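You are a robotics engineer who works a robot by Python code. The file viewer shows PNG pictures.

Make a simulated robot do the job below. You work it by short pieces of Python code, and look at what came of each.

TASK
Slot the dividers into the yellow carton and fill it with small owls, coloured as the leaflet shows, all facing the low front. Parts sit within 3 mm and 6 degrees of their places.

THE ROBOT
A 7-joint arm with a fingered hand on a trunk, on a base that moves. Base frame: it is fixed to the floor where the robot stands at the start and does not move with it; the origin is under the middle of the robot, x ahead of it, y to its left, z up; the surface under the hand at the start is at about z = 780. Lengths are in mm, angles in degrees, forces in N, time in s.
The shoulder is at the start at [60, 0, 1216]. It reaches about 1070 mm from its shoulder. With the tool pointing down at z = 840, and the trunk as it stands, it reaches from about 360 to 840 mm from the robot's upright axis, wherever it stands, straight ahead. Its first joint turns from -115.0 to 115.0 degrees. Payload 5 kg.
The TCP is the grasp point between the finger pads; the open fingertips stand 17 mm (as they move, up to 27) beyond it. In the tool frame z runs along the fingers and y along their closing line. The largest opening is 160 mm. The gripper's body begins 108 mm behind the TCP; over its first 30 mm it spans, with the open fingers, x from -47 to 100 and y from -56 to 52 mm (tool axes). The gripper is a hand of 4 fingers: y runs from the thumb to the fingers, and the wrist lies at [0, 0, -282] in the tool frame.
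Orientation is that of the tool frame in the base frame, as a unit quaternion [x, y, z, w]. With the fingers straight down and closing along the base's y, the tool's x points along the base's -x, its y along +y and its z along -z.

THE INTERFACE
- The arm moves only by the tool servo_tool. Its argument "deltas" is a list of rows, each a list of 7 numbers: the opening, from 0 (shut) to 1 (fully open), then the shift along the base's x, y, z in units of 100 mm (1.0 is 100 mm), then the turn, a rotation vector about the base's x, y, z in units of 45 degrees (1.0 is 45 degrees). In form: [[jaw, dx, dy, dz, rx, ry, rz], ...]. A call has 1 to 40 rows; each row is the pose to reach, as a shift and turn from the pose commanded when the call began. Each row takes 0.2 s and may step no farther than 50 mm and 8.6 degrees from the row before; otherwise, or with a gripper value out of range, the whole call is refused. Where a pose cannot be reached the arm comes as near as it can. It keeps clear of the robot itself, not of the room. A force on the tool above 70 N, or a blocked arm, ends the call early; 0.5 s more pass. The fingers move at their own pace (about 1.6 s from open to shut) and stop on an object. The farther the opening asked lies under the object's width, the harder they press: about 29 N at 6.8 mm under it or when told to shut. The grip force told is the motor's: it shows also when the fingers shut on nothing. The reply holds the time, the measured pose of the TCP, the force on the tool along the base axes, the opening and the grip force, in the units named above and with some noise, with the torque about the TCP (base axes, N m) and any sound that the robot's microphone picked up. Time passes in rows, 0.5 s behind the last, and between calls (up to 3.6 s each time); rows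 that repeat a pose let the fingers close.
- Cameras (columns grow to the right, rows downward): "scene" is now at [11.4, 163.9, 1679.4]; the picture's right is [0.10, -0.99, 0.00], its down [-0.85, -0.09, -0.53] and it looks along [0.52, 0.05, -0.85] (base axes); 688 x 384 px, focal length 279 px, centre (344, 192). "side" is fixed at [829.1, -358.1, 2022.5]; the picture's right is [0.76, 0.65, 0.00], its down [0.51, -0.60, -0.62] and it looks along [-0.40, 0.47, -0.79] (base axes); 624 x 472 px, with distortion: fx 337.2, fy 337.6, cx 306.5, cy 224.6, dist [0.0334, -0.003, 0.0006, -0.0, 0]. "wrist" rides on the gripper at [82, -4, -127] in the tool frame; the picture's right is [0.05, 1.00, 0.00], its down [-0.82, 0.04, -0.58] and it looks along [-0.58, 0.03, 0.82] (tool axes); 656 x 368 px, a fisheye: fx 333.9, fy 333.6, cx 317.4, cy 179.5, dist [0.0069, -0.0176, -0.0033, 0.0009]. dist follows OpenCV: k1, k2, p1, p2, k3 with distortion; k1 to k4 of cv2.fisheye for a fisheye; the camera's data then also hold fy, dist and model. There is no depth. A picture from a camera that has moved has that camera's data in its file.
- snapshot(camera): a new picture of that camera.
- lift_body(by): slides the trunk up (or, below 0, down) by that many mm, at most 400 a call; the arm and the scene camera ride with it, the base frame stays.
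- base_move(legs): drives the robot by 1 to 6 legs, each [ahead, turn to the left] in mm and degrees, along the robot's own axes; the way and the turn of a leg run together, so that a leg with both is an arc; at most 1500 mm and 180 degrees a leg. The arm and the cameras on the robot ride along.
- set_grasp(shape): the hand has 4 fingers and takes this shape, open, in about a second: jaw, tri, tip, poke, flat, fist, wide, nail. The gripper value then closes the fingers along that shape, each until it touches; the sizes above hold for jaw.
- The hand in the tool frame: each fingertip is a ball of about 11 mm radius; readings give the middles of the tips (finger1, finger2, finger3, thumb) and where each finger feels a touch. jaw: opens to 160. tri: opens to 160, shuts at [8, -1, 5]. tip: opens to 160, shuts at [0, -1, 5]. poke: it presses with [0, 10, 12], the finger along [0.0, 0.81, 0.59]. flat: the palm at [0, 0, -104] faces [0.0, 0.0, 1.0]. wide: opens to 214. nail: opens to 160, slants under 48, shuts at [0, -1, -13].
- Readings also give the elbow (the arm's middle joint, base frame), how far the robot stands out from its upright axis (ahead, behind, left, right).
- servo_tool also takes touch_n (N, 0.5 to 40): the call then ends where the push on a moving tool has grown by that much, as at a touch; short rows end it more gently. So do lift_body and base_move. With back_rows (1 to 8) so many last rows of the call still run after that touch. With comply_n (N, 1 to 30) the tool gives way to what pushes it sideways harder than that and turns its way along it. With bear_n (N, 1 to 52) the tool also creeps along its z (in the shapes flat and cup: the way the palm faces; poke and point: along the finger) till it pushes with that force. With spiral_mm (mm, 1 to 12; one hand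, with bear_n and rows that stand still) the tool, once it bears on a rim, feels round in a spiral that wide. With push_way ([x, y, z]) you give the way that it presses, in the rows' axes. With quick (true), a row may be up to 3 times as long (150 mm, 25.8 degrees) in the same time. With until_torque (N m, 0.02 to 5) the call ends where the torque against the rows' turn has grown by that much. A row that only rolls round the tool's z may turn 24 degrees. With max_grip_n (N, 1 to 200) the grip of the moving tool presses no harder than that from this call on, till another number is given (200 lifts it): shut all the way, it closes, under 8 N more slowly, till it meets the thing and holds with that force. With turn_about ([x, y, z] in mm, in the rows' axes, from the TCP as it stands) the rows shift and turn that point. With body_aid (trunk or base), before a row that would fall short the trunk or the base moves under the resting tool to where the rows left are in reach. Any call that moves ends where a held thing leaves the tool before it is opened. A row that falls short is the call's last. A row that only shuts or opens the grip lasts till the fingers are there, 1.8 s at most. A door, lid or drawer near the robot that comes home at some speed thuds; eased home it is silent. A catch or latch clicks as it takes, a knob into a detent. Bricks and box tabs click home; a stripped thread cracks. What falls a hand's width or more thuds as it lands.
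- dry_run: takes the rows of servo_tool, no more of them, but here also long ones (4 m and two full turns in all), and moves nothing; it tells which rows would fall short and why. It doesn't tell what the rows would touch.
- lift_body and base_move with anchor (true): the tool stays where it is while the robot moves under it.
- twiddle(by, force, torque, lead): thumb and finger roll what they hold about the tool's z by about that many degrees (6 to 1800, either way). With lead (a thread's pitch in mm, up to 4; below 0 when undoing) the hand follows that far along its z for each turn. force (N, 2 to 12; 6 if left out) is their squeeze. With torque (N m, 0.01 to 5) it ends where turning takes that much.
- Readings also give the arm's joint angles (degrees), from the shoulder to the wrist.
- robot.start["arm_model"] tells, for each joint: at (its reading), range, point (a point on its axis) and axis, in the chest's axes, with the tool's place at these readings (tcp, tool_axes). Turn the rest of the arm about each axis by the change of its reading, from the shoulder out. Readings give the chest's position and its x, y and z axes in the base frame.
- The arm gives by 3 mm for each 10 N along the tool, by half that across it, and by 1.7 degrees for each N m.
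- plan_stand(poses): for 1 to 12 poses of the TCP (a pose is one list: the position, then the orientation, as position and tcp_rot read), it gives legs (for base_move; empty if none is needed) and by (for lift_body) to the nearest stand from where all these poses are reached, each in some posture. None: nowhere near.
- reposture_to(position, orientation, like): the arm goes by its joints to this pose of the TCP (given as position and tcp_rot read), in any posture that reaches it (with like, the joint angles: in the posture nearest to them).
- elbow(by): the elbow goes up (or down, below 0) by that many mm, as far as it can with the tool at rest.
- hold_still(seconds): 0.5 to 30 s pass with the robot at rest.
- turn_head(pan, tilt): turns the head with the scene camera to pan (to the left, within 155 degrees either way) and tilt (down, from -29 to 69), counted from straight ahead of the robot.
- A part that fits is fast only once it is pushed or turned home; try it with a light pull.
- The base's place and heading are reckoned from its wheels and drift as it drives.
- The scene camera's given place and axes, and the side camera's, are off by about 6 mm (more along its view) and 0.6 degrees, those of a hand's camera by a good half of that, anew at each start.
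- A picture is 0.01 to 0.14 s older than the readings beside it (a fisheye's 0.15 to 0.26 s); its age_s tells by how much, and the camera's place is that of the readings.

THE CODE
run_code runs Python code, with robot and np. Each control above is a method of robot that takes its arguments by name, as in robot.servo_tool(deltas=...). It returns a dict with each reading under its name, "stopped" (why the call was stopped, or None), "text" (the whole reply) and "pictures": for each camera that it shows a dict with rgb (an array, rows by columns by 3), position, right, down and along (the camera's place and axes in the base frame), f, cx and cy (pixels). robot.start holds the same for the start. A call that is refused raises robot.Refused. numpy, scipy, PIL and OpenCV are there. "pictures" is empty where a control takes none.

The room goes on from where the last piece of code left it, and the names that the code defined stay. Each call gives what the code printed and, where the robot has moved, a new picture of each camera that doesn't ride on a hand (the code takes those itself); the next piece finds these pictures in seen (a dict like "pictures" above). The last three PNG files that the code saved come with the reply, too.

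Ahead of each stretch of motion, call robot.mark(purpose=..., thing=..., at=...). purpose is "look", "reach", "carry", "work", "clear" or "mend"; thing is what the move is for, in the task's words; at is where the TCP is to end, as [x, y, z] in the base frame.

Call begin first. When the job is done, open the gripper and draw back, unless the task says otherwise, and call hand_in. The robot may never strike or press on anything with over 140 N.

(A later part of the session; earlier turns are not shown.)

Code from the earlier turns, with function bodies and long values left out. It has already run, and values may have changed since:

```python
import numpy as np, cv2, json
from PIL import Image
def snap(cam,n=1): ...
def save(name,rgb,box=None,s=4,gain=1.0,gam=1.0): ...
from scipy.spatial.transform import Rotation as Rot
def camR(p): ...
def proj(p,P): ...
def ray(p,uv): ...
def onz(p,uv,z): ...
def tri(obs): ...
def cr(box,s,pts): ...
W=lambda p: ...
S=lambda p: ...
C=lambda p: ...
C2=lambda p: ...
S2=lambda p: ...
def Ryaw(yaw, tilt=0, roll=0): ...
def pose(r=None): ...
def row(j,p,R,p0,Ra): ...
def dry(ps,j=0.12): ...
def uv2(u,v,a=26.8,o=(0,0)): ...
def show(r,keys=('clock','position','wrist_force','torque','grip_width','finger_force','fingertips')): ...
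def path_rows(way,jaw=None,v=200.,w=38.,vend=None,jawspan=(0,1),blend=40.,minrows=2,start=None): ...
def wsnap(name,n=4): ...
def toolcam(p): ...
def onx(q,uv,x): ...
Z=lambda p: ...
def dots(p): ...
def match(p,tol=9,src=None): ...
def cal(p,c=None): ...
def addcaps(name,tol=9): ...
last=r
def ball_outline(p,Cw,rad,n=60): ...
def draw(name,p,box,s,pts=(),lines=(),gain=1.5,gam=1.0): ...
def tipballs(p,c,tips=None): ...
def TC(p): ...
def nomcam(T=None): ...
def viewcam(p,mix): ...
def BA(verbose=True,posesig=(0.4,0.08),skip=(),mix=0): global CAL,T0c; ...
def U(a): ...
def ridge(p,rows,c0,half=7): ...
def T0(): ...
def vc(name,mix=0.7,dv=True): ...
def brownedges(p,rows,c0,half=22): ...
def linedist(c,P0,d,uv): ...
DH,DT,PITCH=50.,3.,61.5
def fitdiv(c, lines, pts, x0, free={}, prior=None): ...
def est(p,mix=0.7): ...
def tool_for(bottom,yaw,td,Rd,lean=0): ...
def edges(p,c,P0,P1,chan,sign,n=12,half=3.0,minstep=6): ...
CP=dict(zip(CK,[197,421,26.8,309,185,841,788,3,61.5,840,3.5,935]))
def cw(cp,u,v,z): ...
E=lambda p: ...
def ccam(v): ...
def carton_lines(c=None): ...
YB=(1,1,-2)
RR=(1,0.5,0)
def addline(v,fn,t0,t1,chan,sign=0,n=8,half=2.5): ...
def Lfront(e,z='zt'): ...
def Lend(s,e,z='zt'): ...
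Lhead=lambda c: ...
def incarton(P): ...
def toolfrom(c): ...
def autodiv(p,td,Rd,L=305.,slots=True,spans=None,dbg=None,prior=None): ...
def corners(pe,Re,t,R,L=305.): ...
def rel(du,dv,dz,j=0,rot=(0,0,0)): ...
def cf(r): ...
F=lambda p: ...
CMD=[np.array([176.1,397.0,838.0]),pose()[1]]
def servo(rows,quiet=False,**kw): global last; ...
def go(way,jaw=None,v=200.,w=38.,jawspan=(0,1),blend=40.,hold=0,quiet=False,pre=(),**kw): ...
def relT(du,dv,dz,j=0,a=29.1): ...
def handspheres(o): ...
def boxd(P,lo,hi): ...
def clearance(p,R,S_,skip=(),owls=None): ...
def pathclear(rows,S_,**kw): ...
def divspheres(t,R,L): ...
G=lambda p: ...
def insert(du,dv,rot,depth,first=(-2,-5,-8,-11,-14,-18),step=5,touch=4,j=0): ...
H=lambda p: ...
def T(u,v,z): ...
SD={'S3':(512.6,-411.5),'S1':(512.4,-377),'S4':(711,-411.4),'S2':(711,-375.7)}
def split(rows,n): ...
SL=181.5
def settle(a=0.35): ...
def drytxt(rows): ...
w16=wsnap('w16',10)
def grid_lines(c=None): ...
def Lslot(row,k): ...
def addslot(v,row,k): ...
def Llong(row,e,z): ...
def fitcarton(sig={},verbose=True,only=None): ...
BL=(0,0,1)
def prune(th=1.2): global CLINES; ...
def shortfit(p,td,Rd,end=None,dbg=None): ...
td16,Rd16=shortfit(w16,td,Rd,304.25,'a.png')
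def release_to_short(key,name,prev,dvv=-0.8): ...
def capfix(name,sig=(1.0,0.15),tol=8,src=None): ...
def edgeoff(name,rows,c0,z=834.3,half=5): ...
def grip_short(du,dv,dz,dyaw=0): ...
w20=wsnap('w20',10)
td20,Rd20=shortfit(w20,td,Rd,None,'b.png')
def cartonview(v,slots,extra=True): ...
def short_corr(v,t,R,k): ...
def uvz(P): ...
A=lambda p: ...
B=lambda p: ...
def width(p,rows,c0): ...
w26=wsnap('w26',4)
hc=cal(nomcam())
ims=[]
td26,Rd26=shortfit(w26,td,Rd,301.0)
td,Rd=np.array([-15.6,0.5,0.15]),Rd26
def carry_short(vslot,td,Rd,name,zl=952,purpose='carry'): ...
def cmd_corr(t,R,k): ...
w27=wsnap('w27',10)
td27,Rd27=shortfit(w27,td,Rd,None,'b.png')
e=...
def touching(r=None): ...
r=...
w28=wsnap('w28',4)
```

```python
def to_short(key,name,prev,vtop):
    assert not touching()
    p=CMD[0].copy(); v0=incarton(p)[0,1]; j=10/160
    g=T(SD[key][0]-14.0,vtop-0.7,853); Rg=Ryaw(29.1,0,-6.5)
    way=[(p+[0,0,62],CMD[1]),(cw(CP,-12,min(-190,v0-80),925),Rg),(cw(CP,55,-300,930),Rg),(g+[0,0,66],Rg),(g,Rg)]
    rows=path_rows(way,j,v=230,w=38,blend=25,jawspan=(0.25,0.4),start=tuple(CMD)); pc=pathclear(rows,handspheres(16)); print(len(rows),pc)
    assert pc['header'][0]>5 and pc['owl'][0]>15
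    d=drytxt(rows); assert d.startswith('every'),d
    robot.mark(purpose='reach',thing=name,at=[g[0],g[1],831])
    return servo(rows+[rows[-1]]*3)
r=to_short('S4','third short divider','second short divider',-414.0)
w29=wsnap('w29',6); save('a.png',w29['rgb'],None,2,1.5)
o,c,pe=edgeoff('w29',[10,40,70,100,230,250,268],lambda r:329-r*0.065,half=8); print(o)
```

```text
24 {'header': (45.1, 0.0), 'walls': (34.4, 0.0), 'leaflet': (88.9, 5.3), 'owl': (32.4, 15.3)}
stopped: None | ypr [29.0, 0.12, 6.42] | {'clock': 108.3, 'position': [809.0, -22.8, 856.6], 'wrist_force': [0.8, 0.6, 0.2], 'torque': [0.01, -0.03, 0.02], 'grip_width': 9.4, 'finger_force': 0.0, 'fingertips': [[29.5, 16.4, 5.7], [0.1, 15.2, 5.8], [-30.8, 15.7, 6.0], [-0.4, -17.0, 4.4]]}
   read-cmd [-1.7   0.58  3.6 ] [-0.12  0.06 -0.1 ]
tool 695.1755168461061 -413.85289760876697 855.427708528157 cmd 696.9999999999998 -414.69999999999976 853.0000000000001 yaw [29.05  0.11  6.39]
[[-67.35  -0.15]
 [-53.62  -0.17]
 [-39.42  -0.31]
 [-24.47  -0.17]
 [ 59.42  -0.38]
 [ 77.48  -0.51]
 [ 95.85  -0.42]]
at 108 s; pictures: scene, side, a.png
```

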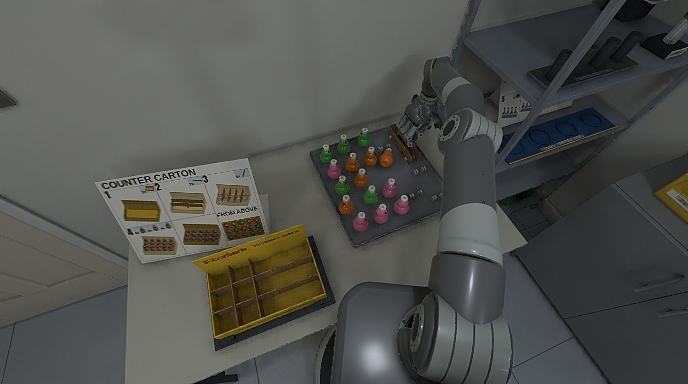

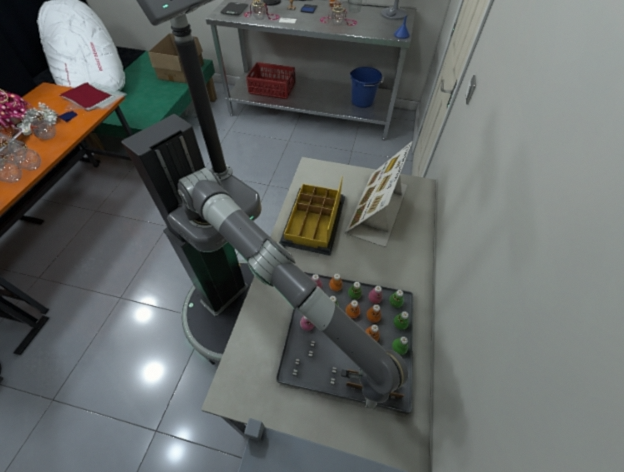

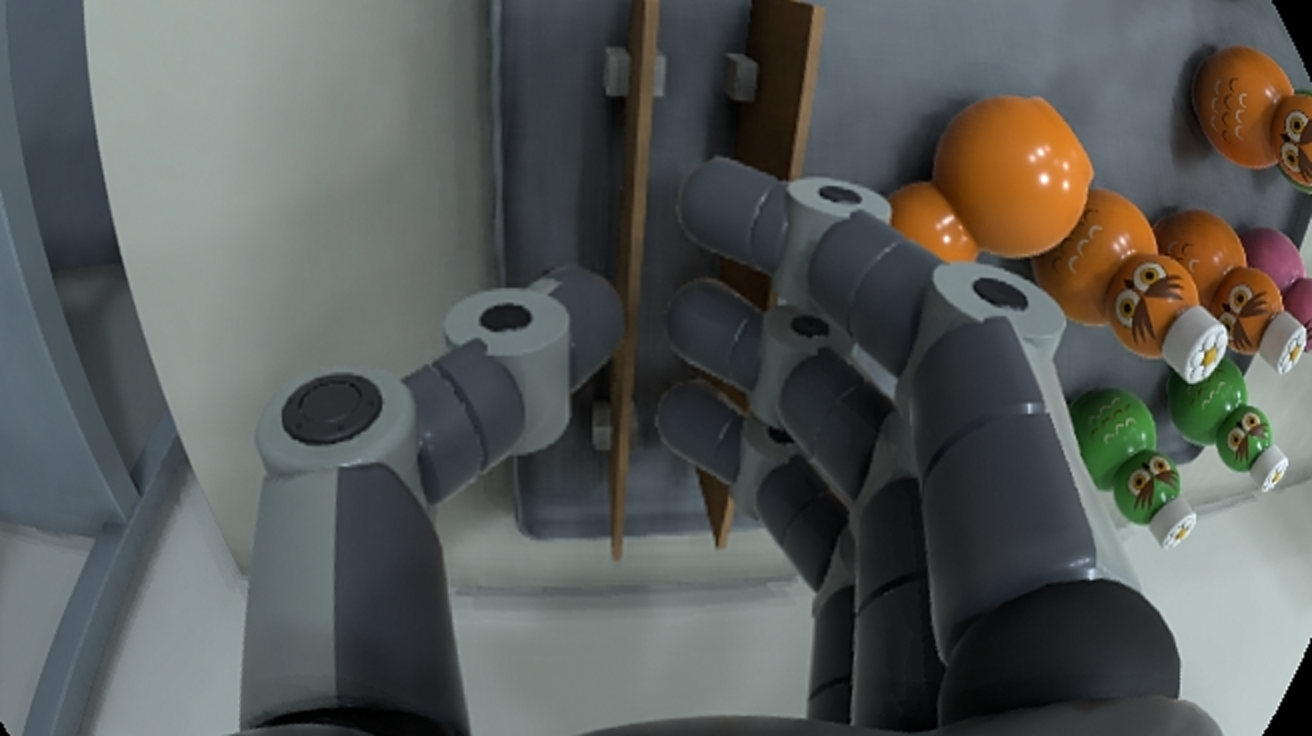

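```python
print(uvz(onz(c,Z((617,560)),834.3)))
def grip_short(du,dv,dz):
    j=10/160
    rows=[relT(du*f,dv*f,z,j) for f,z in [(0.7,-4),(1,-9),(1,-14),(1,-18),(1,dz+0.8),(1,dz)]]
    r=servo(rows,touch_n=5)
    assert not r['stopped']
    r=servo([[0]*7]*3); assert r['finger_force']>20 and touching(); return r
r=grip_short(1.0,0.4,-22.3)
w30=wsnap('w30',6); c,m=capfix('w30'); pe,Re=toolfrom(c); print(uvz(pe),uvz(CMD[0]),m.keys())
save('a.png',w30['rgb'],None,2,1.5)
```

```text
[[ 804.36 -414.02  834.3 ]]
stopped: None | ypr [29.0, 0.23, 6.45] | {'clock': 109.7, 'position': [810.3, -21.5, 832.6], 'wrist_force': [-0.6, 0.4, 0.4], 'torque': [-0.01, -0.01, -0.01], 'grip_width': 9.4, 'finger_force': 0.2, 'fingertips': [[29.5, 16.4, 5.7], [0.1, 15.2, 5.8], [-30.8, 15.7, 6.0], [-0.4, -17.0, 4.4]]}
   read-cmd [-1.08  1.04  1.9 ] [-0.15  0.17 -0.1 ]
stopped: None | ypr [29.0, 0.12, 6.42] | {'clock': 111.0, 'position': [810.7, -21.7, 832.4], 'wrist_force': [0.5, -0.4, -0.5], 'torque': [-0.05, 0.01, 0.02], 'grip_width': 0.0, 'finger_force': 29.3, 'fingertips': [[30.2, 9.0, 6.1], [0.4, 9.2, 4.5], [-29.5, 9.4, 5.5], [0.1, -10.9, 2.8]]}
    ['touch: [[29.9, 1.4, 5.6], [0.2, 1.3, 5.1], [-29.2, 1.2, 5.4], [-0.3, -2.2, 3.6]]']
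   read-cmd [-0.68  0.84  1.7 ] [-0.12  0.06 -0.1 ]
[[ 697.91 -412.94  832.54]] [[ 698.  -414.3  830.7]] dict_keys(['r2c3'])
at 111 s; pictures: scene, side, a.png
```

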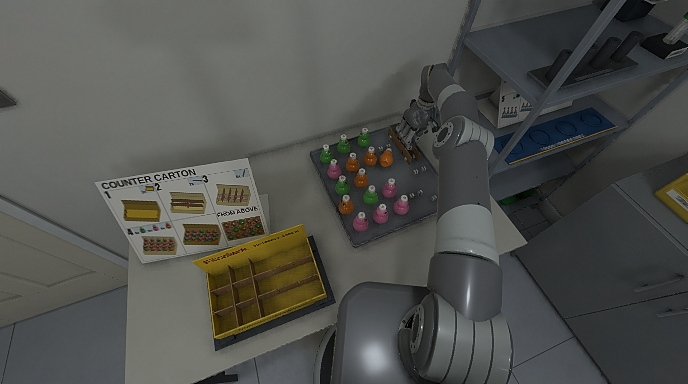

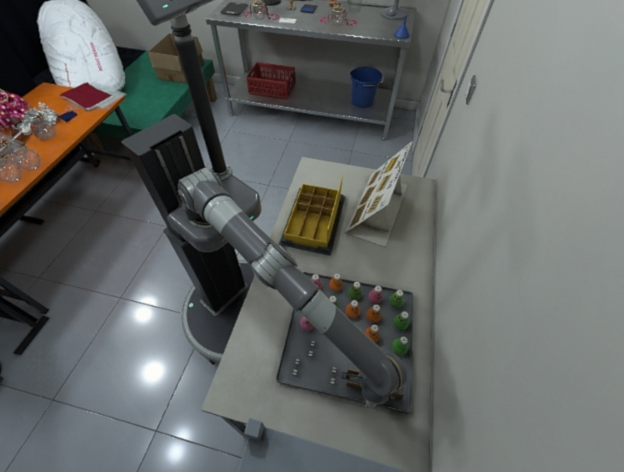

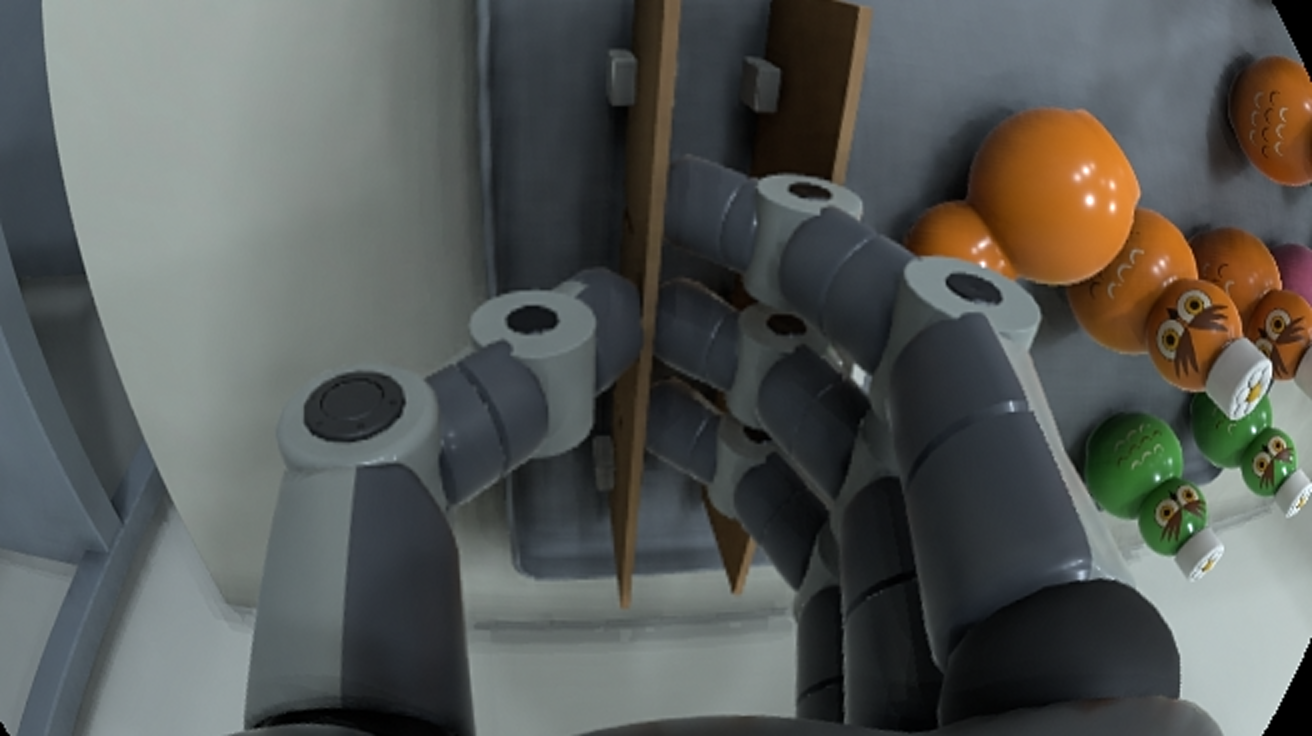

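```python
settle(0.4)
td,Rd=np.array([-15.3,0.7,-1.9]),Rot.from_rotvec([6.6,0,0],degrees=True)
td,Rd=shortfit(w30,td,Rd,303.6)
r=carry_short(-0.5*CP['P']+0.2,td,Rd,'third short divider')
w31=wsnap('w31',10)
td31,Rd31=shortfit(w31,td,Rd,None,'b.png')
e=cartonview('w31',[('f',-1.5),('b',-1.5)],[(Lend(1,1),0.03,0.4,YB),(Lend(-1,1),0.05,0.5,YB),(Lfront(0),0.02,0.08,RR),(Lfront(0),0.85,0.98,RR),(Llong('f',1.5,50),0.05,0.35,BL),(Lhead,0.03,0.1,YB),(Lhead,0.3,0.6,YB)])
draw('a.png',w31,(100,0,640,368),2.6,pts=e,lines=[proj(ccam('w31'),l) for l in carton_lines()+grid_lines()],gain=1.5)
d,w_,zb=short_corr('w31',td31,Rd31,-0.5); d2,w2_,zb2=cmd_corr(td31,Rd31,-0.5)
```

```text
short fit [-15.37   0.45  -2.07   5.62   0.07  -0.1 ] 15 10 20 med 0.4 end row [312.52 303.56]
23 {'header': (65.9, 23.0), 'walls': (57.7, 23.0), 'leaflet': (92.1, 23.0), 'owl': (59.6, 13.7)} {'header': (0.9, 23.0), 'walls': (7.9, 23.0), 'leaflet': (59.3, 23.0), 'owl': (26.9, 14.3)}
stopped: None | ypr [26.63, 0.04, 5.31] | {'clock': 116.4, 'position': [199.4, 387.1, 902.8], 'wrist_force': [-0.5, 0.6, -0.6], 'torque': [-0.07, 0.01, 0.01], 'grip_width': 0.0, 'finger_force': 28.8, 'fingertips': [[30.2, 9.0, 6.1], [0.4, 9.2, 4.5], [-29.5, 9.4, 5.5], [0.1, -10.9, 2.8]]}
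    ['touch: [[30.3, 0.7, 5.4], [0.0, 1.0, 5.4], [-29.3, 1.0, 5.0], [-0.1, -1.8, 4.0]]']
   read-cmd [2.8  0.83 1.92] [-0.32 -0.04  0.09]
short fit [-15.37   0.55  -1.86   6.56   0.07   0.06] 19 20 20 med 0.44 end row [312.29 303.32]
cost 96.8 {'cx': (197.89, 0.33), 'cy': (421.38, 0.36), 'yaw': (26.65, 0.05), 'Li': (307.66, 0.81), 'Di': (183.18, 0.54), 'zt': (843.5, 0.49), 'zf': (792.45, 0.59), 'tw': (3.8, 0.09), 'P': (61.94, 0.19), 'zg': (843.24, 0.51), 'go': (4.65, 0.13), 'zh': (937.61, 0.4), 'of': (0.05, 0.15), 'ob': (0.27, 0.13), 'uf': (0.03, 0.17), 'ub': (-0.2, 0.18)}
w31 [ 0.09  0.19  0.15 -0.03  0.02  0.02]
cost 104.2 {'cx': (197.96, 0.33), 'cy': (421.39, 0.35), 'yaw': (26.64, 0.05), 'Li': (307.75, 0.81), 'Di': (183.17, 0.54), 'zt': (843.55, 0.49), 'zf': (792.49, 0.59), 'tw': (3.81, 0.09), 'P': (61.95, 0.19), 'zg': (843.28, 0.51), 'go': (4.65, 0.13), 'zh': (937.63, 0.39), 'of': (0.03, 0.14), 'ob': (0.31, 0.12), 'uf': (0.04, 0.17), 'ub': (-0.21, 0.18)}
w31 [ 0.24 -1.57  0.35 -0.18  0.06 -0.1 ]
[(1.2, 1.9, 2), (-0.4, 0.9, 3), (-0.2, 0.0, 8), (0.2, 0.3, 8), (0.2, 0.3, 8), (-0.0, 0.9, 3), (-0.3, 0.7, 8)]
[[-90.18 -31.78 853.73]
 [ 91.32 -31.75 854.04]
 [-90.26 -30.71 903.72]
 [ 91.23 -30.67 904.03]]
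tool [[-14.88 -31.08 901.93]] cmd [[-16.96 -30.79 900.88]] read [[-14.09 -31.3  902.8 ]]
shift [-0.49 -0.1   0.03] turn [1.23 0.1  0.12] bottom z 853.8866850249988
by command: shift [ 1.59 -0.36  0.  ] turn [ 0.94 -0.    0.16] bottom z 852.8062558267994
at 116 s; pictures: scene, side, b.png, a.png
```

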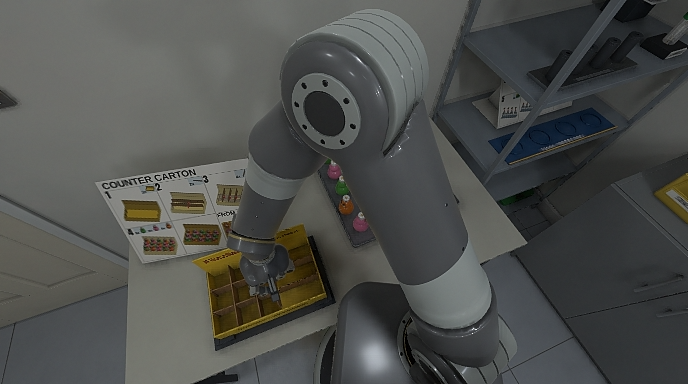

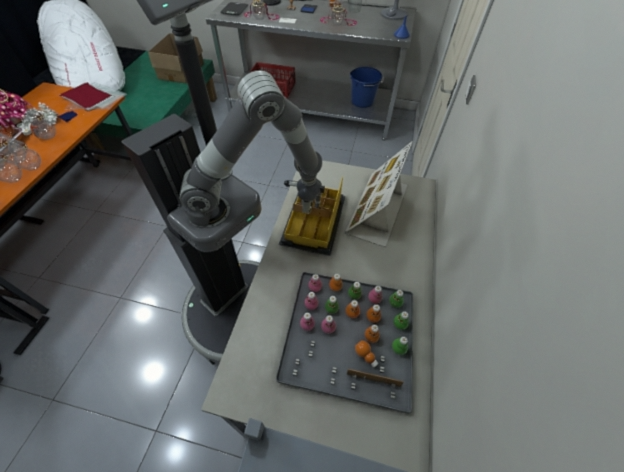

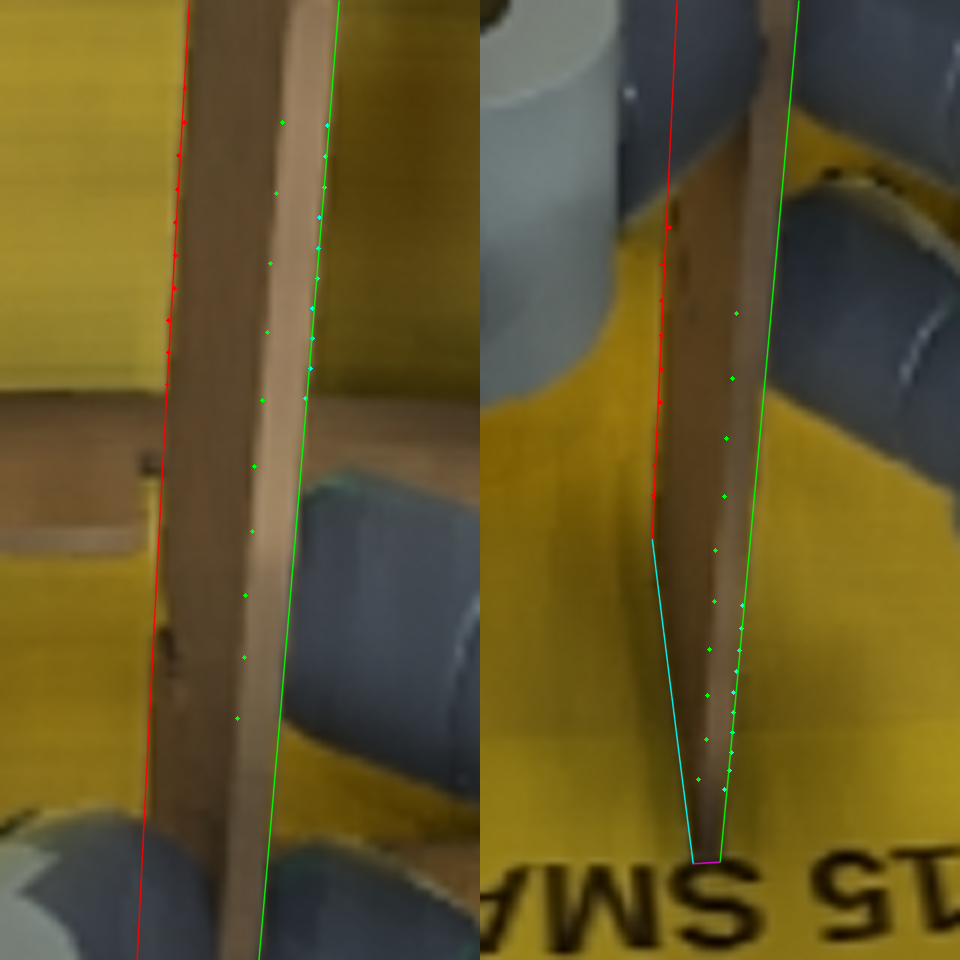

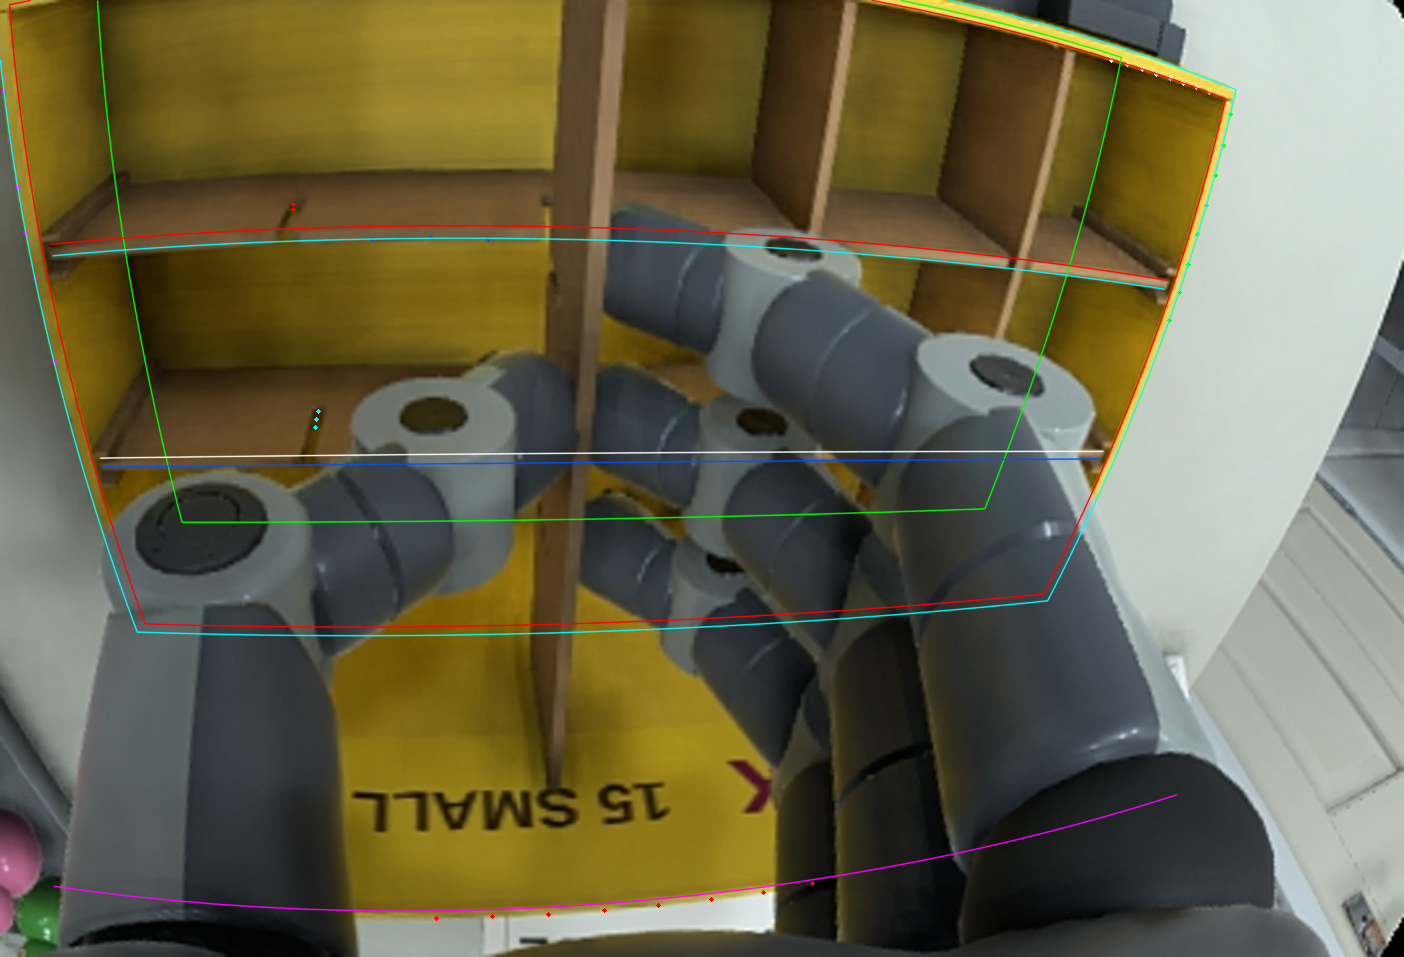

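```python
def insert(du,dv,rot,depth,first=(-2,-4,-6,-8,-11,-14,-18),step=5,touch=4,j=0,ramp=4):
    zs=list(first)
    while zs[-1]-step>-depth+3: zs.append(zs[-1]-step)
    zs+=[-depth,-depth-3]
    rows=[rel(du*min(1,(i+1)/ramp),dv*min(1,(i+1)/2),z,j,np.array(rot)*min(1,(i+1)/2)) for i,z in enumerate(zs)]
    r=servo(rows,touch_n=touch); cf(r); return r
r=insert(1.1,-0.25,(1.05,0,0.14),62,touch=5)
if r['position'][2]<842:
    r=servo([[16/160,0,0,0,0,0,0]]*2); print(touching())
w32=wsnap('w32',4); save('a.png',w32['rgb'],None,2,1.3)
```

```text
stopped: stopped in row 17: the force on the tool changed by as much as was asked; the commanded pose now lies on the row's line, as far along as the tool got | ypr [27.08, -0.28, 6.53] | {'clock': 120.5, 'position': [197.8, 386.8, 839.4], 'wrist_force': [-0.4, 0.0, 2.1], 'torque': [-0.01, -0.01, -0.02], 'grip_width': 0.0, 'finger_force': 29.2, 'fingertips': [[30.2, 9.0, 6.1], [0.4, 9.2, 4.5], [-29.5, 9.4, 5.5], [0.1, -10.9, 2.8]]}
    ['touch: [[30.3, 1.4, 4.9], [-0.9, 0.8, 5.5], [-29.9, 1.2, 4.6], [-1.1, -1.8, 4.0]]']
   read-cmd [0.1  0.26 0.02] [-0.02 -0.25  0.4 ]
  carton frame: tcp [-15.65 -30.85 839.4 ] F [-0.36  0.18  2.1 ] T [-0.01 -0.   -0.02]
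stopped: None | ypr [27.08, -0.28, 6.53] | {'clock': 121.8, 'position': [197.6, 385.2, 839.3], 'wrist_force': [0.1, 0.1, 0.2], 'torque': [-0.01, -0.01, 0.03], 'grip_width': 16.5, 'finger_force': 0.1, 'fingertips': [[29.5, 18.6, 6.1], [-0.3, 17.8, 5.8], [-30.0, 17.4, 6.4], [0.5, -19.7, 4.4]]}
   read-cmd [-0.1  -1.34 -0.08] [-0.02 -0.25  0.4 ]
False
at 122 s; pictures: scene, side, a.png
```

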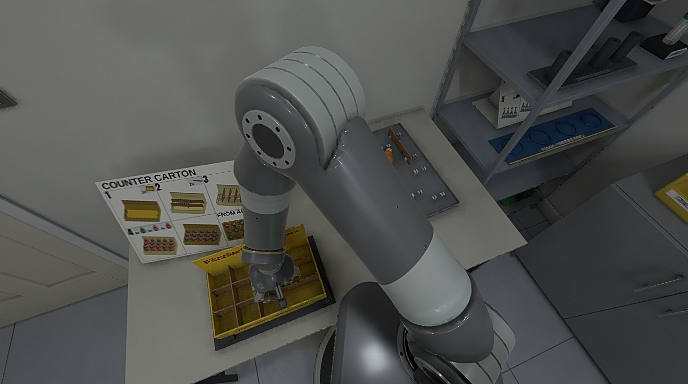

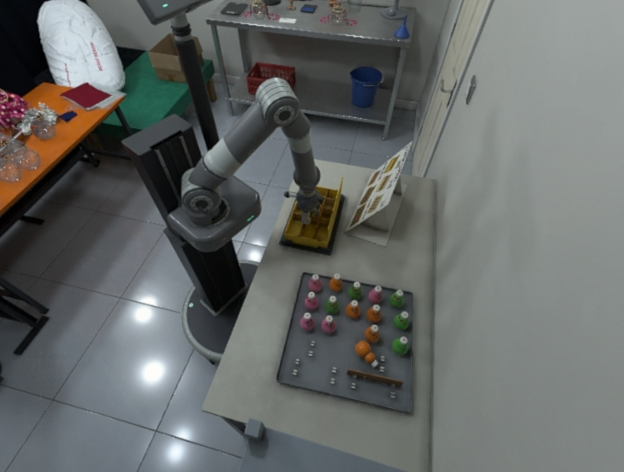

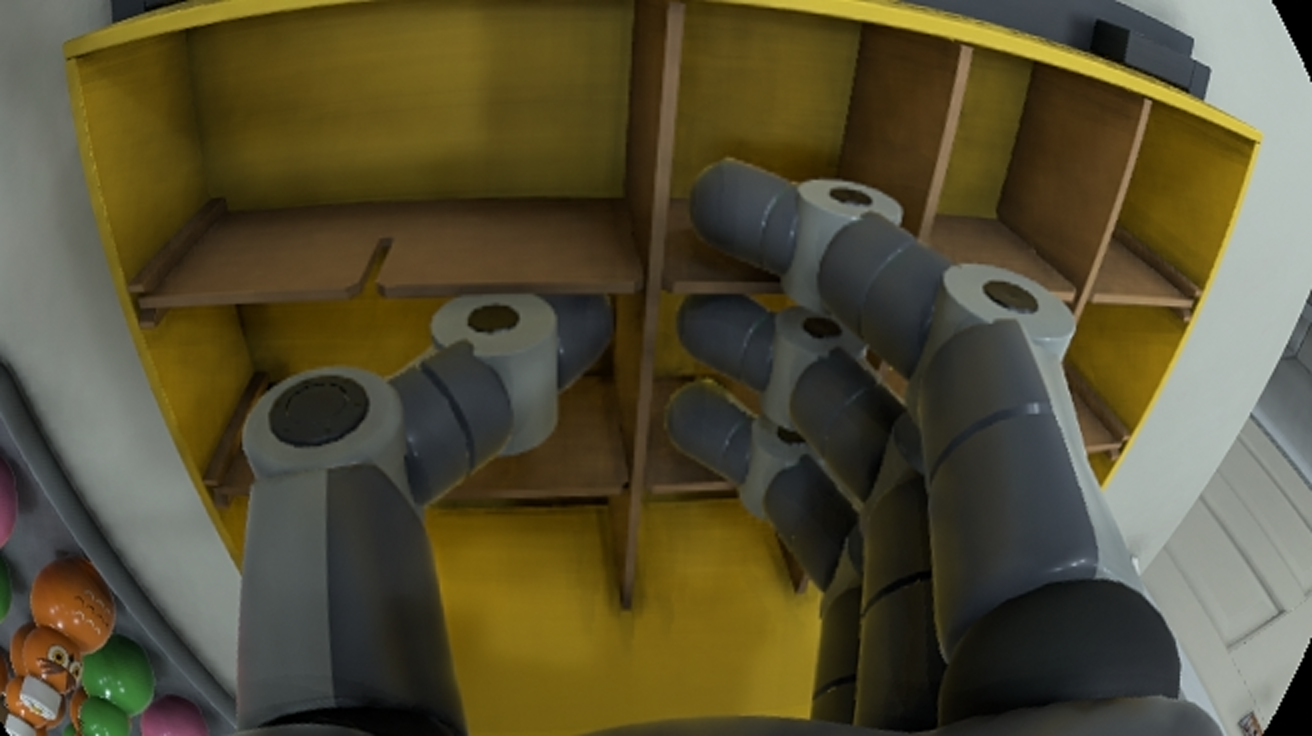

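```python
c26,_=capfix('w26');c30,_=capfix('w30');c24,_=capfix('w24')
Bd,e1=tri([(c24,Z((1013,170))),(c26,Z((910,119))),(c30,Z((1053,196)))]); Hd,e2=tri([(c26,Z((843,166))),(c30,Z((958,252))),(c24,Z((929,222)))])
print(uvz(Bd),e1,uvz(Hd),e2,np.linalg.norm(Bd-Hd))
S_=handspheres(12); Rg=Ryaw(29.1,0,-6.5); g=T(697,-377.5,831)
Pw=g+Rg.apply(S_[:,:3]); ax=(Hd-Bd)/np.linalg.norm(Hd-Bd)
print([float((np.linalg.norm(Pw-C_,axis=1)-S_[:,3]-rd).min()) for C_,rd in[(Bd,27),(Hd,19),(Hd+22*ax,15)]])
r=to_short('S2','fourth short divider','third short divider',-376.6)
w33=wsnap('w33',6); save('a.png',w33['rgb'],None,2,1.5)
o,c,pe=edgeoff('w33',[10,40,70,100,230,250,268],lambda r:329-r*0.065,half=8); print(o)
```

```text
[[ 664.78 -288.56  809.13]] [0.2, 0.2, 0.0] [[ 691.57 -308.78  796.57]] [0.7, 0.4, 1.0] 35.83655244223242
[29.17728362953315, 29.659663039214344, 29.93278157732017]
22 {'header': (44.6, 0.0), 'walls': (34.3, 0.0), 'leaflet': (89.7, 4.0), 'owl': (34.2, 14.0)}
stopped: None | ypr [29.12, -0.25, 6.45] | {'clock': 126.9, 'position': [789.7, 9.1, 853.6], 'wrist_force': [0.2, 0.4, -0.4], 'torque': [-0.01, 0.01, 0.01], 'grip_width': 11.0, 'finger_force': 0.0, 'fingertips': [[29.9, 16.3, 6.2], [-0.6, 15.8, 5.8], [-30.7, 16.4, 5.8], [-0.5, -16.5, 4.4]]}
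   read-cmd [-2.81 -0.2   0.6 ] [ 0.08 -0.25  0.02]
tool 694.7053064247872 -377.24730660611834 852.7357879392782 cmd 696.9999999999999 -377.29999999999984 853.0 yaw [29.11 -0.24  6.36]
[[-67.73   2.44]
 [-54.22   2.51]
 [-40.24   2.34]
 [-25.51   2.42]
 [ 57.44   2.08]
 [ 75.38   2.18]
 [ 93.65   2.29]]
at 127 s; pictures: scene, side, a.png
```

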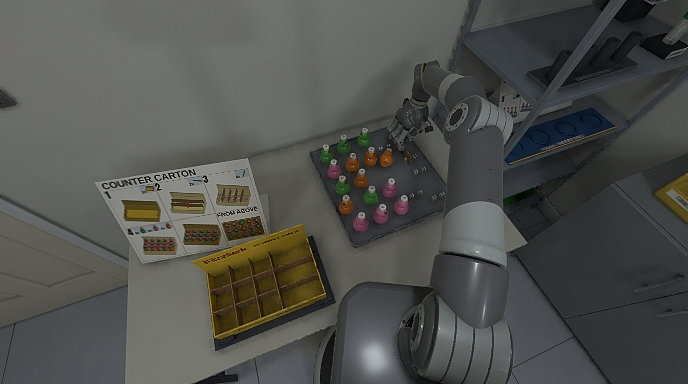

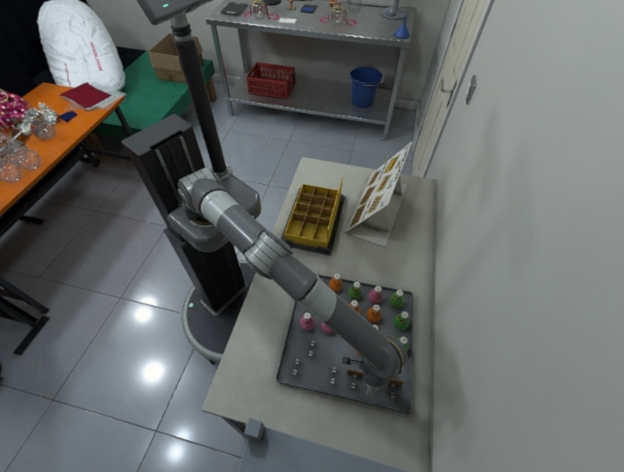

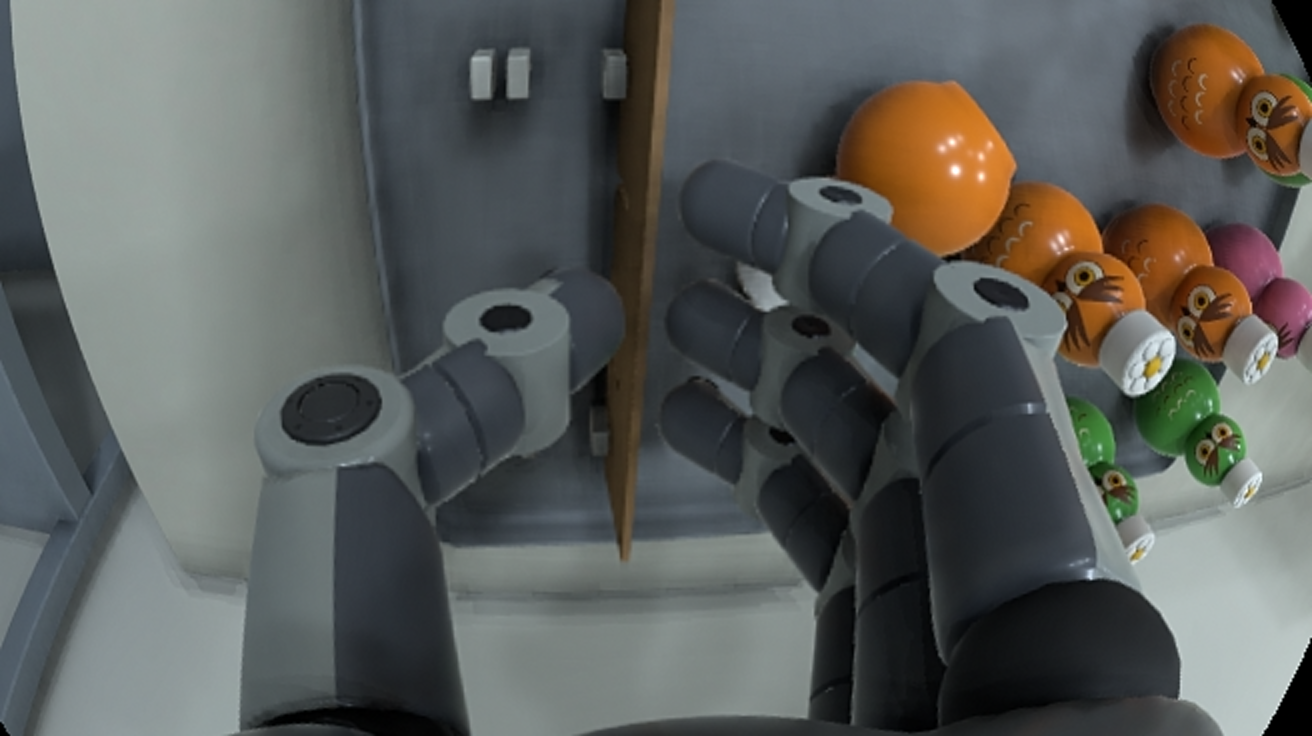

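```python
print(uvz(onz(c,Z((625,562)),834.3)))
r=grip_short(0.3,1.4,-22.0)
w34=wsnap('w34',6); c,m=capfix('w34'); pe,Re=toolfrom(c); print(uvz(pe),uvz(CMD[0]),m.keys())
td,Rd=np.array([-(711-pe@U(29.1)),0.7,-(834.3-pe[2])]),Rot.from_rotvec([6.7,0,0],degrees=True); print(td)
r=carry_short(-1.5*CP['P']+0.2,td,Rd,'fourth short divider')
w35=wsnap('w35',10)
td35,Rd35=shortfit(w35,td,Rd,None,'b.png')
e=cartonview('w35',[],[(Lend(1,1),0.03,0.3,YB),(Lend(-1,1),0.05,0.3,YB),(Lfront(0),0.75,0.98,RR),(Llong('f',1.5,50),0.03,0.15,BL),(Lhead,0.15,0.4,YB)])
draw('a.png',w35,(116,0,656,368),2.6,pts=e,lines=[proj(ccam('w35'),l) for l in carton_lines()+grid_lines()],gain=1.5)
d,w_,zb=short_corr('w35',td35,Rd35,-1.5); d2,w2_,zb2=cmd_corr(td35,Rd35,-1.5)
```

```text
[[ 802.81 -374.7   834.3 ]]
stopped: None | ypr [29.12, -0.25, 6.45] | {'clock': 128.4, 'position': [791.4, 10.6, 832.3], 'wrist_force': [-0.5, -0.1, 0.1], 'torque': [0.02, -0.01, -0.01], 'grip_width': 11.0, 'finger_force': 0.0, 'fingertips': [[29.9, 16.3, 6.2], [-0.6, 15.8, 5.8], [-30.7, 16.4, 5.8], [-0.5, -16.5, 4.4]]}
   read-cmd [-0.69 -0.07  1.3 ] [ 0.08 -0.25  0.02]
stopped: None | ypr [29.01, -0.17, 6.59] | {'clock': 129.8, 'position': [791.4, 10.3, 832.2], 'wrist_force': [-0.1, -0.2, -0.4], 'torque': [-0.01, 0.01, -0.03], 'grip_width': 0.1, 'finger_force': 28.5, 'fingertips': [[29.8, 9.0, 5.4], [-0.5, 9.0, 6.1], [-30.1, 9.1, 5.0], [-0.6, -10.7, 2.4]]}
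    ['touch: [[30.2, 1.1, 5.2], [0.1, 1.0, 5.0], [-29.9, 0.9, 3.9], [0.1, -1.4, 5.0]]']
   read-cmd [-0.69 -0.37  1.2 ] [ 0.16 -0.1  -0.09]
[[ 697.06 -375.94  831.94]] [[ 697.3 -375.9  831. ]] dict_keys(['r1c3', 'r2c3'])
[-13.94   0.7   -2.36]
21 {'header': (64.5, 21.0), 'walls': (58.6, 21.0), 'leaflet': (92.2, 21.0), 'owl': (59.5, 13.0)} {'header': (0.9, 21.0), 'walls': (7.9, 21.0), 'leaflet': (59.4, 21.0), 'owl': (27.3, 13.7)}
stopped: None | ypr [26.76, -0.15, 6.57] | {'clock': 134.7, 'position': [225.2, 332.4, 903.6], 'wrist_force': [-0.3, -0.4, 0.3], 'torque': [-0.01, 0.03, 0.03], 'grip_width': 0.1, 'finger_force': 28.7, 'fingertips': [[30.4, 7.6, 6.1], [-0.5, 9.0, 6.1], [-30.1, 9.1, 5.0], [-0.6, -10.7, 2.4]]}
    ['touch: [[29.3, 1.3, 5.6], [-0.4, 1.3, 5.8], [-30.1, 1.4, 4.0], [0.5, -1.9, 5.1]]']
   read-cmd [-0.64  1.23  3.02] [-0.05 -0.19  0.11]
short fit [-13.94   0.73  -2.09   7.61  -0.02  -0.41] 20 20 20 med 0.45 end row [313.79 302.56]
cost 106.2 {'cx': (198.04, 0.32), 'cy': (421.35, 0.34), 'yaw': (26.64, 0.05), 'Li': (307.85, 0.81), 'Di': (183.2, 0.53), 'zt': (843.59, 0.49), 'zf': (792.52, 0.59), 'tw': (3.82, 0.09), 'P': (61.97, 0.19), 'zg': (843.32, 0.51), 'go': (4.66, 0.13), 'zh': (937.68, 0.38), 'of': (0.04, 0.14), 'ob': (0.32, 0.12), 'uf': (0.05, 0.17), 'ub': (-0.21, 0.18)}
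cost 109.5 {'cx': (198.06, 0.31), 'cy': (421.33, 0.34), 'yaw': (26.64, 0.05), 'Li': (307.94, 0.79), 'Di': (183.24, 0.53), 'zt': (843.55, 0.48), 'zf': (792.47, 0.58), 'tw': (3.82, 0.09), 'P': (61.99, 0.18), 'zg': (843.28, 0.5), 'go': (4.66, 0.13), 'zh': (937.65, 0.37), 'of': (0.04, 0.14), 'ob': (0.33, 0.12), 'uf': (0.05, 0.16), 'ub': (-0.21, 0.18)}
w35 [ 0.27 -0.05  0.17 -0.05 -0.03 -0.02]
[(-0.1, 0.1, 8), (0.0, 0.1, 8), (0.1, 0.2, 8), (-0.0, 0.8, 8), (-0.1, 0.3, 7)]
[[-91.66 -93.13 855.07]
 [ 89.83 -91.51 855.89]
 [-91.89 -92.22 905.06]
 [ 89.6  -90.6  905.88]]
tool [[-15.07 -91.93 903.26]] cmd [[-15.59 -93.05 900.58]] read [[-15.62 -91.66 903.6 ]]
shift [ 1.13 -1.26  0.06] turn [ 1.04  0.26 -0.38] bottom z 855.4800693739
by command: shift [ 1.65 -0.11  0.01] turn [ 0.91  0.04 -0.41] bottom z 852.7434172137316
at 135 s; pictures: scene, side, b.png, a.png
```

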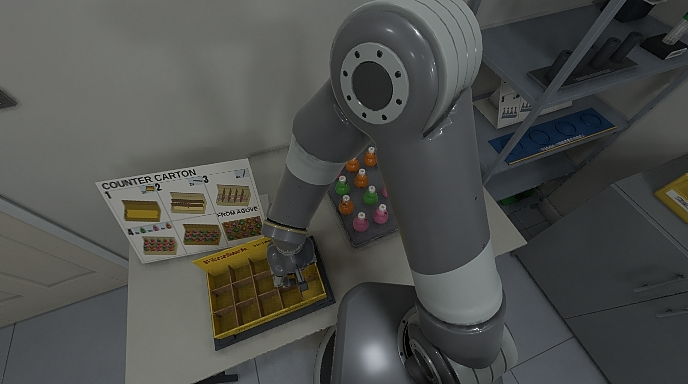

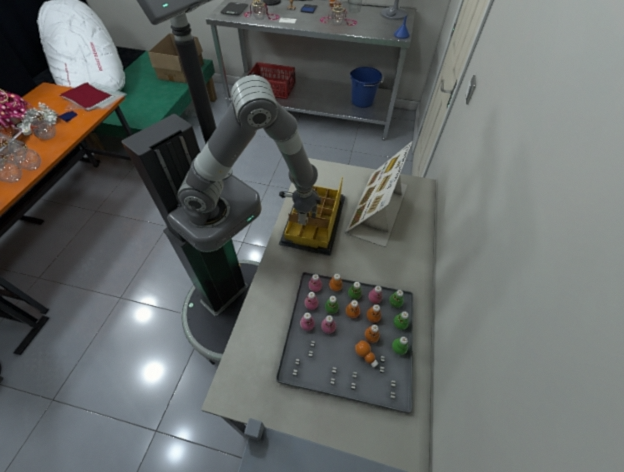

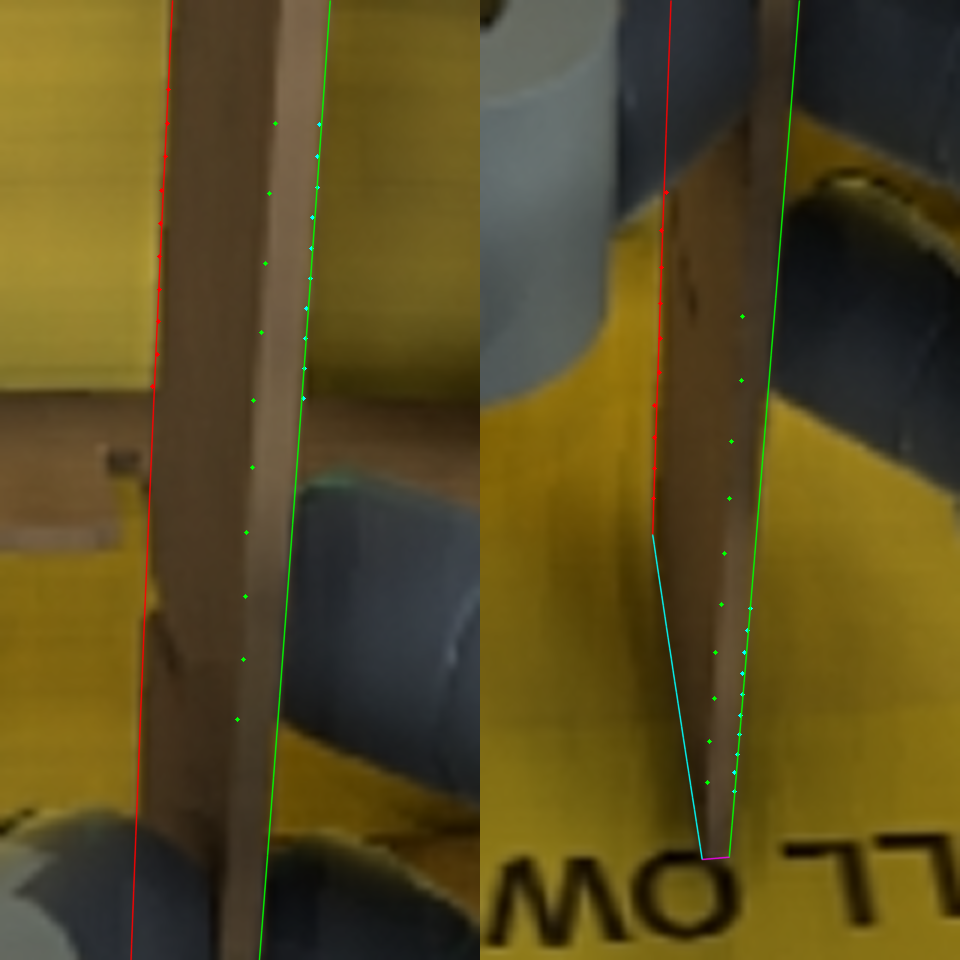

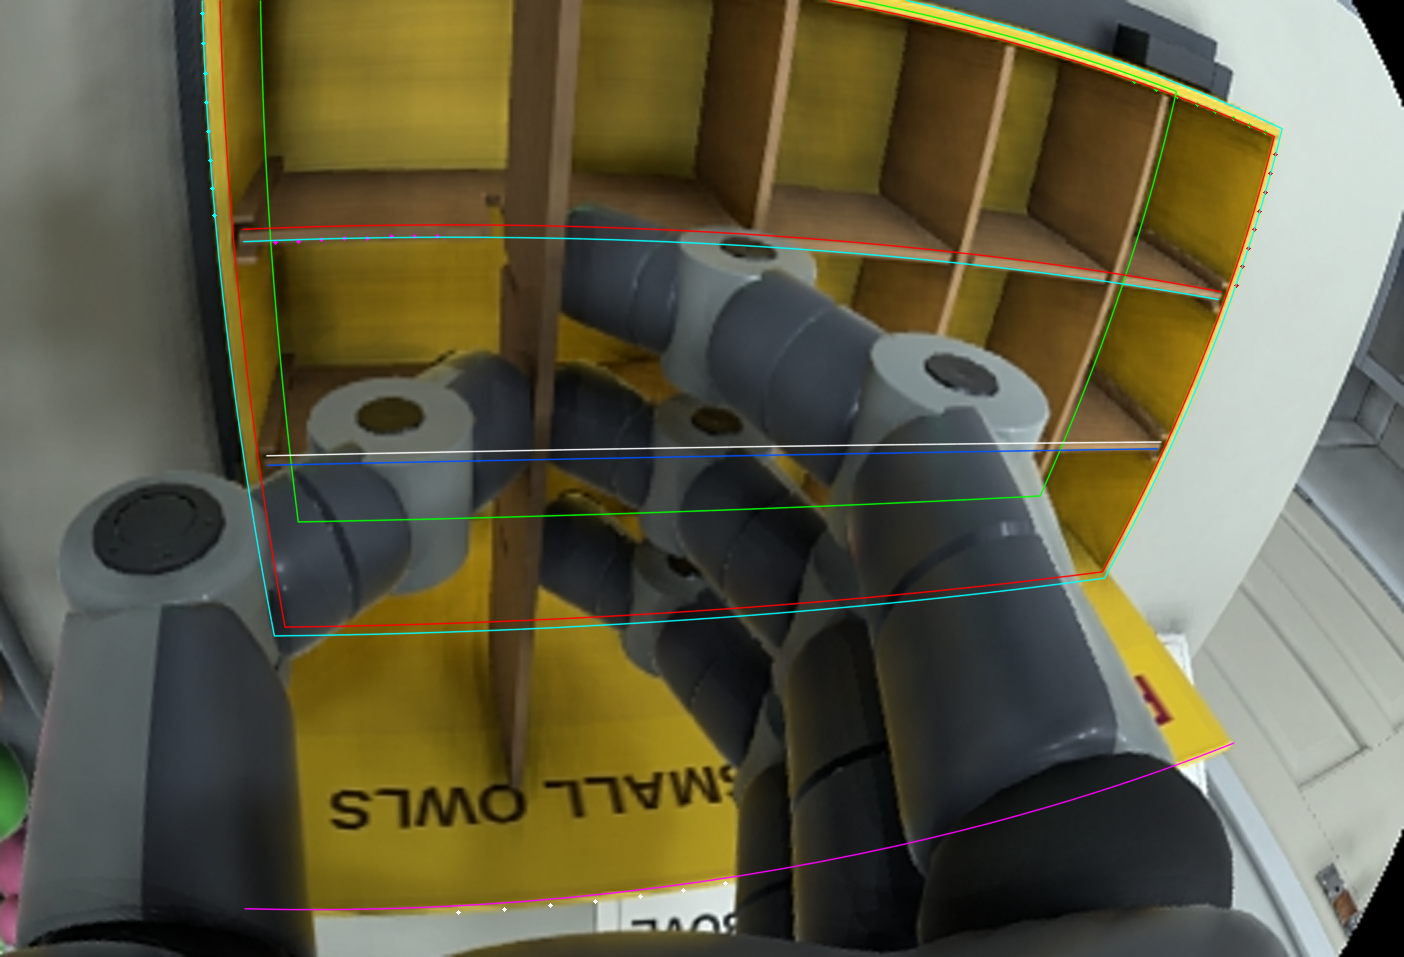

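```python
r=insert(1.05,-0.5,(1.0,0.1,-0.4),63,touch=5)
if r['position'][2]<842:
    r=servo([[18/160,0,0,0,0,0,0]]*2); print(touching())
w36=wsnap('w36',6); save('a.png',w36['rgb'],None,2,1.3)
```

```text
stopped: stopped in row 17: the force on the tool changed by as much as was asked; the commanded pose now lies on the row's line, as far along as the tool got | ypr [26.28, -0.22, 7.48] | {'clock': 138.8, 'position': [226.9, 331.8, 839.4], 'wrist_force': [-0.1, 0.5, 2.0], 'torque': [-0.01, -0.02, -0.02], 'grip_width': 0.1, 'finger_force': 29.0, 'fingertips': [[30.0, 8.8, 6.5], [-0.5, 9.0, 6.1], [-30.0, 9.3, 6.6], [-0.6, -10.7, 2.4]]}
    ['touch: [[29.8, 0.5, 4.6], [-0.7, 1.1, 4.4], [-30.3, 0.9, 4.2], [-0.4, -1.7, 4.2]]']
   read-cmd [-0.1   0.61  0.06] [-0.05 -0.38  0.03]
  carton frame: tcp [-14.36 -92.96 839.4 ] F [0.13 0.49 2.  ] T [-0.02 -0.01 -0.02]
stopped: None | ypr [26.28, -0.22, 7.48] | {'clock': 140.1, 'position': [227.0, 331.9, 838.9], 'wrist_force': [0.3, -0.3, 0.8], 'torque': [-0.02, 0.0, 0.0], 'grip_width': 19.3, 'finger_force': 0.0, 'fingertips': [[29.8, 19.1, 6.3], [-0.3, 19.0, 5.8], [-30.0, 18.5, 6.0], [0.1, -21.7, 3.1]]}
   read-cmd [-0.    0.71 -0.44] [-0.05 -0.38  0.03]
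False
at 140 s; pictures: scene, side, a.png
```

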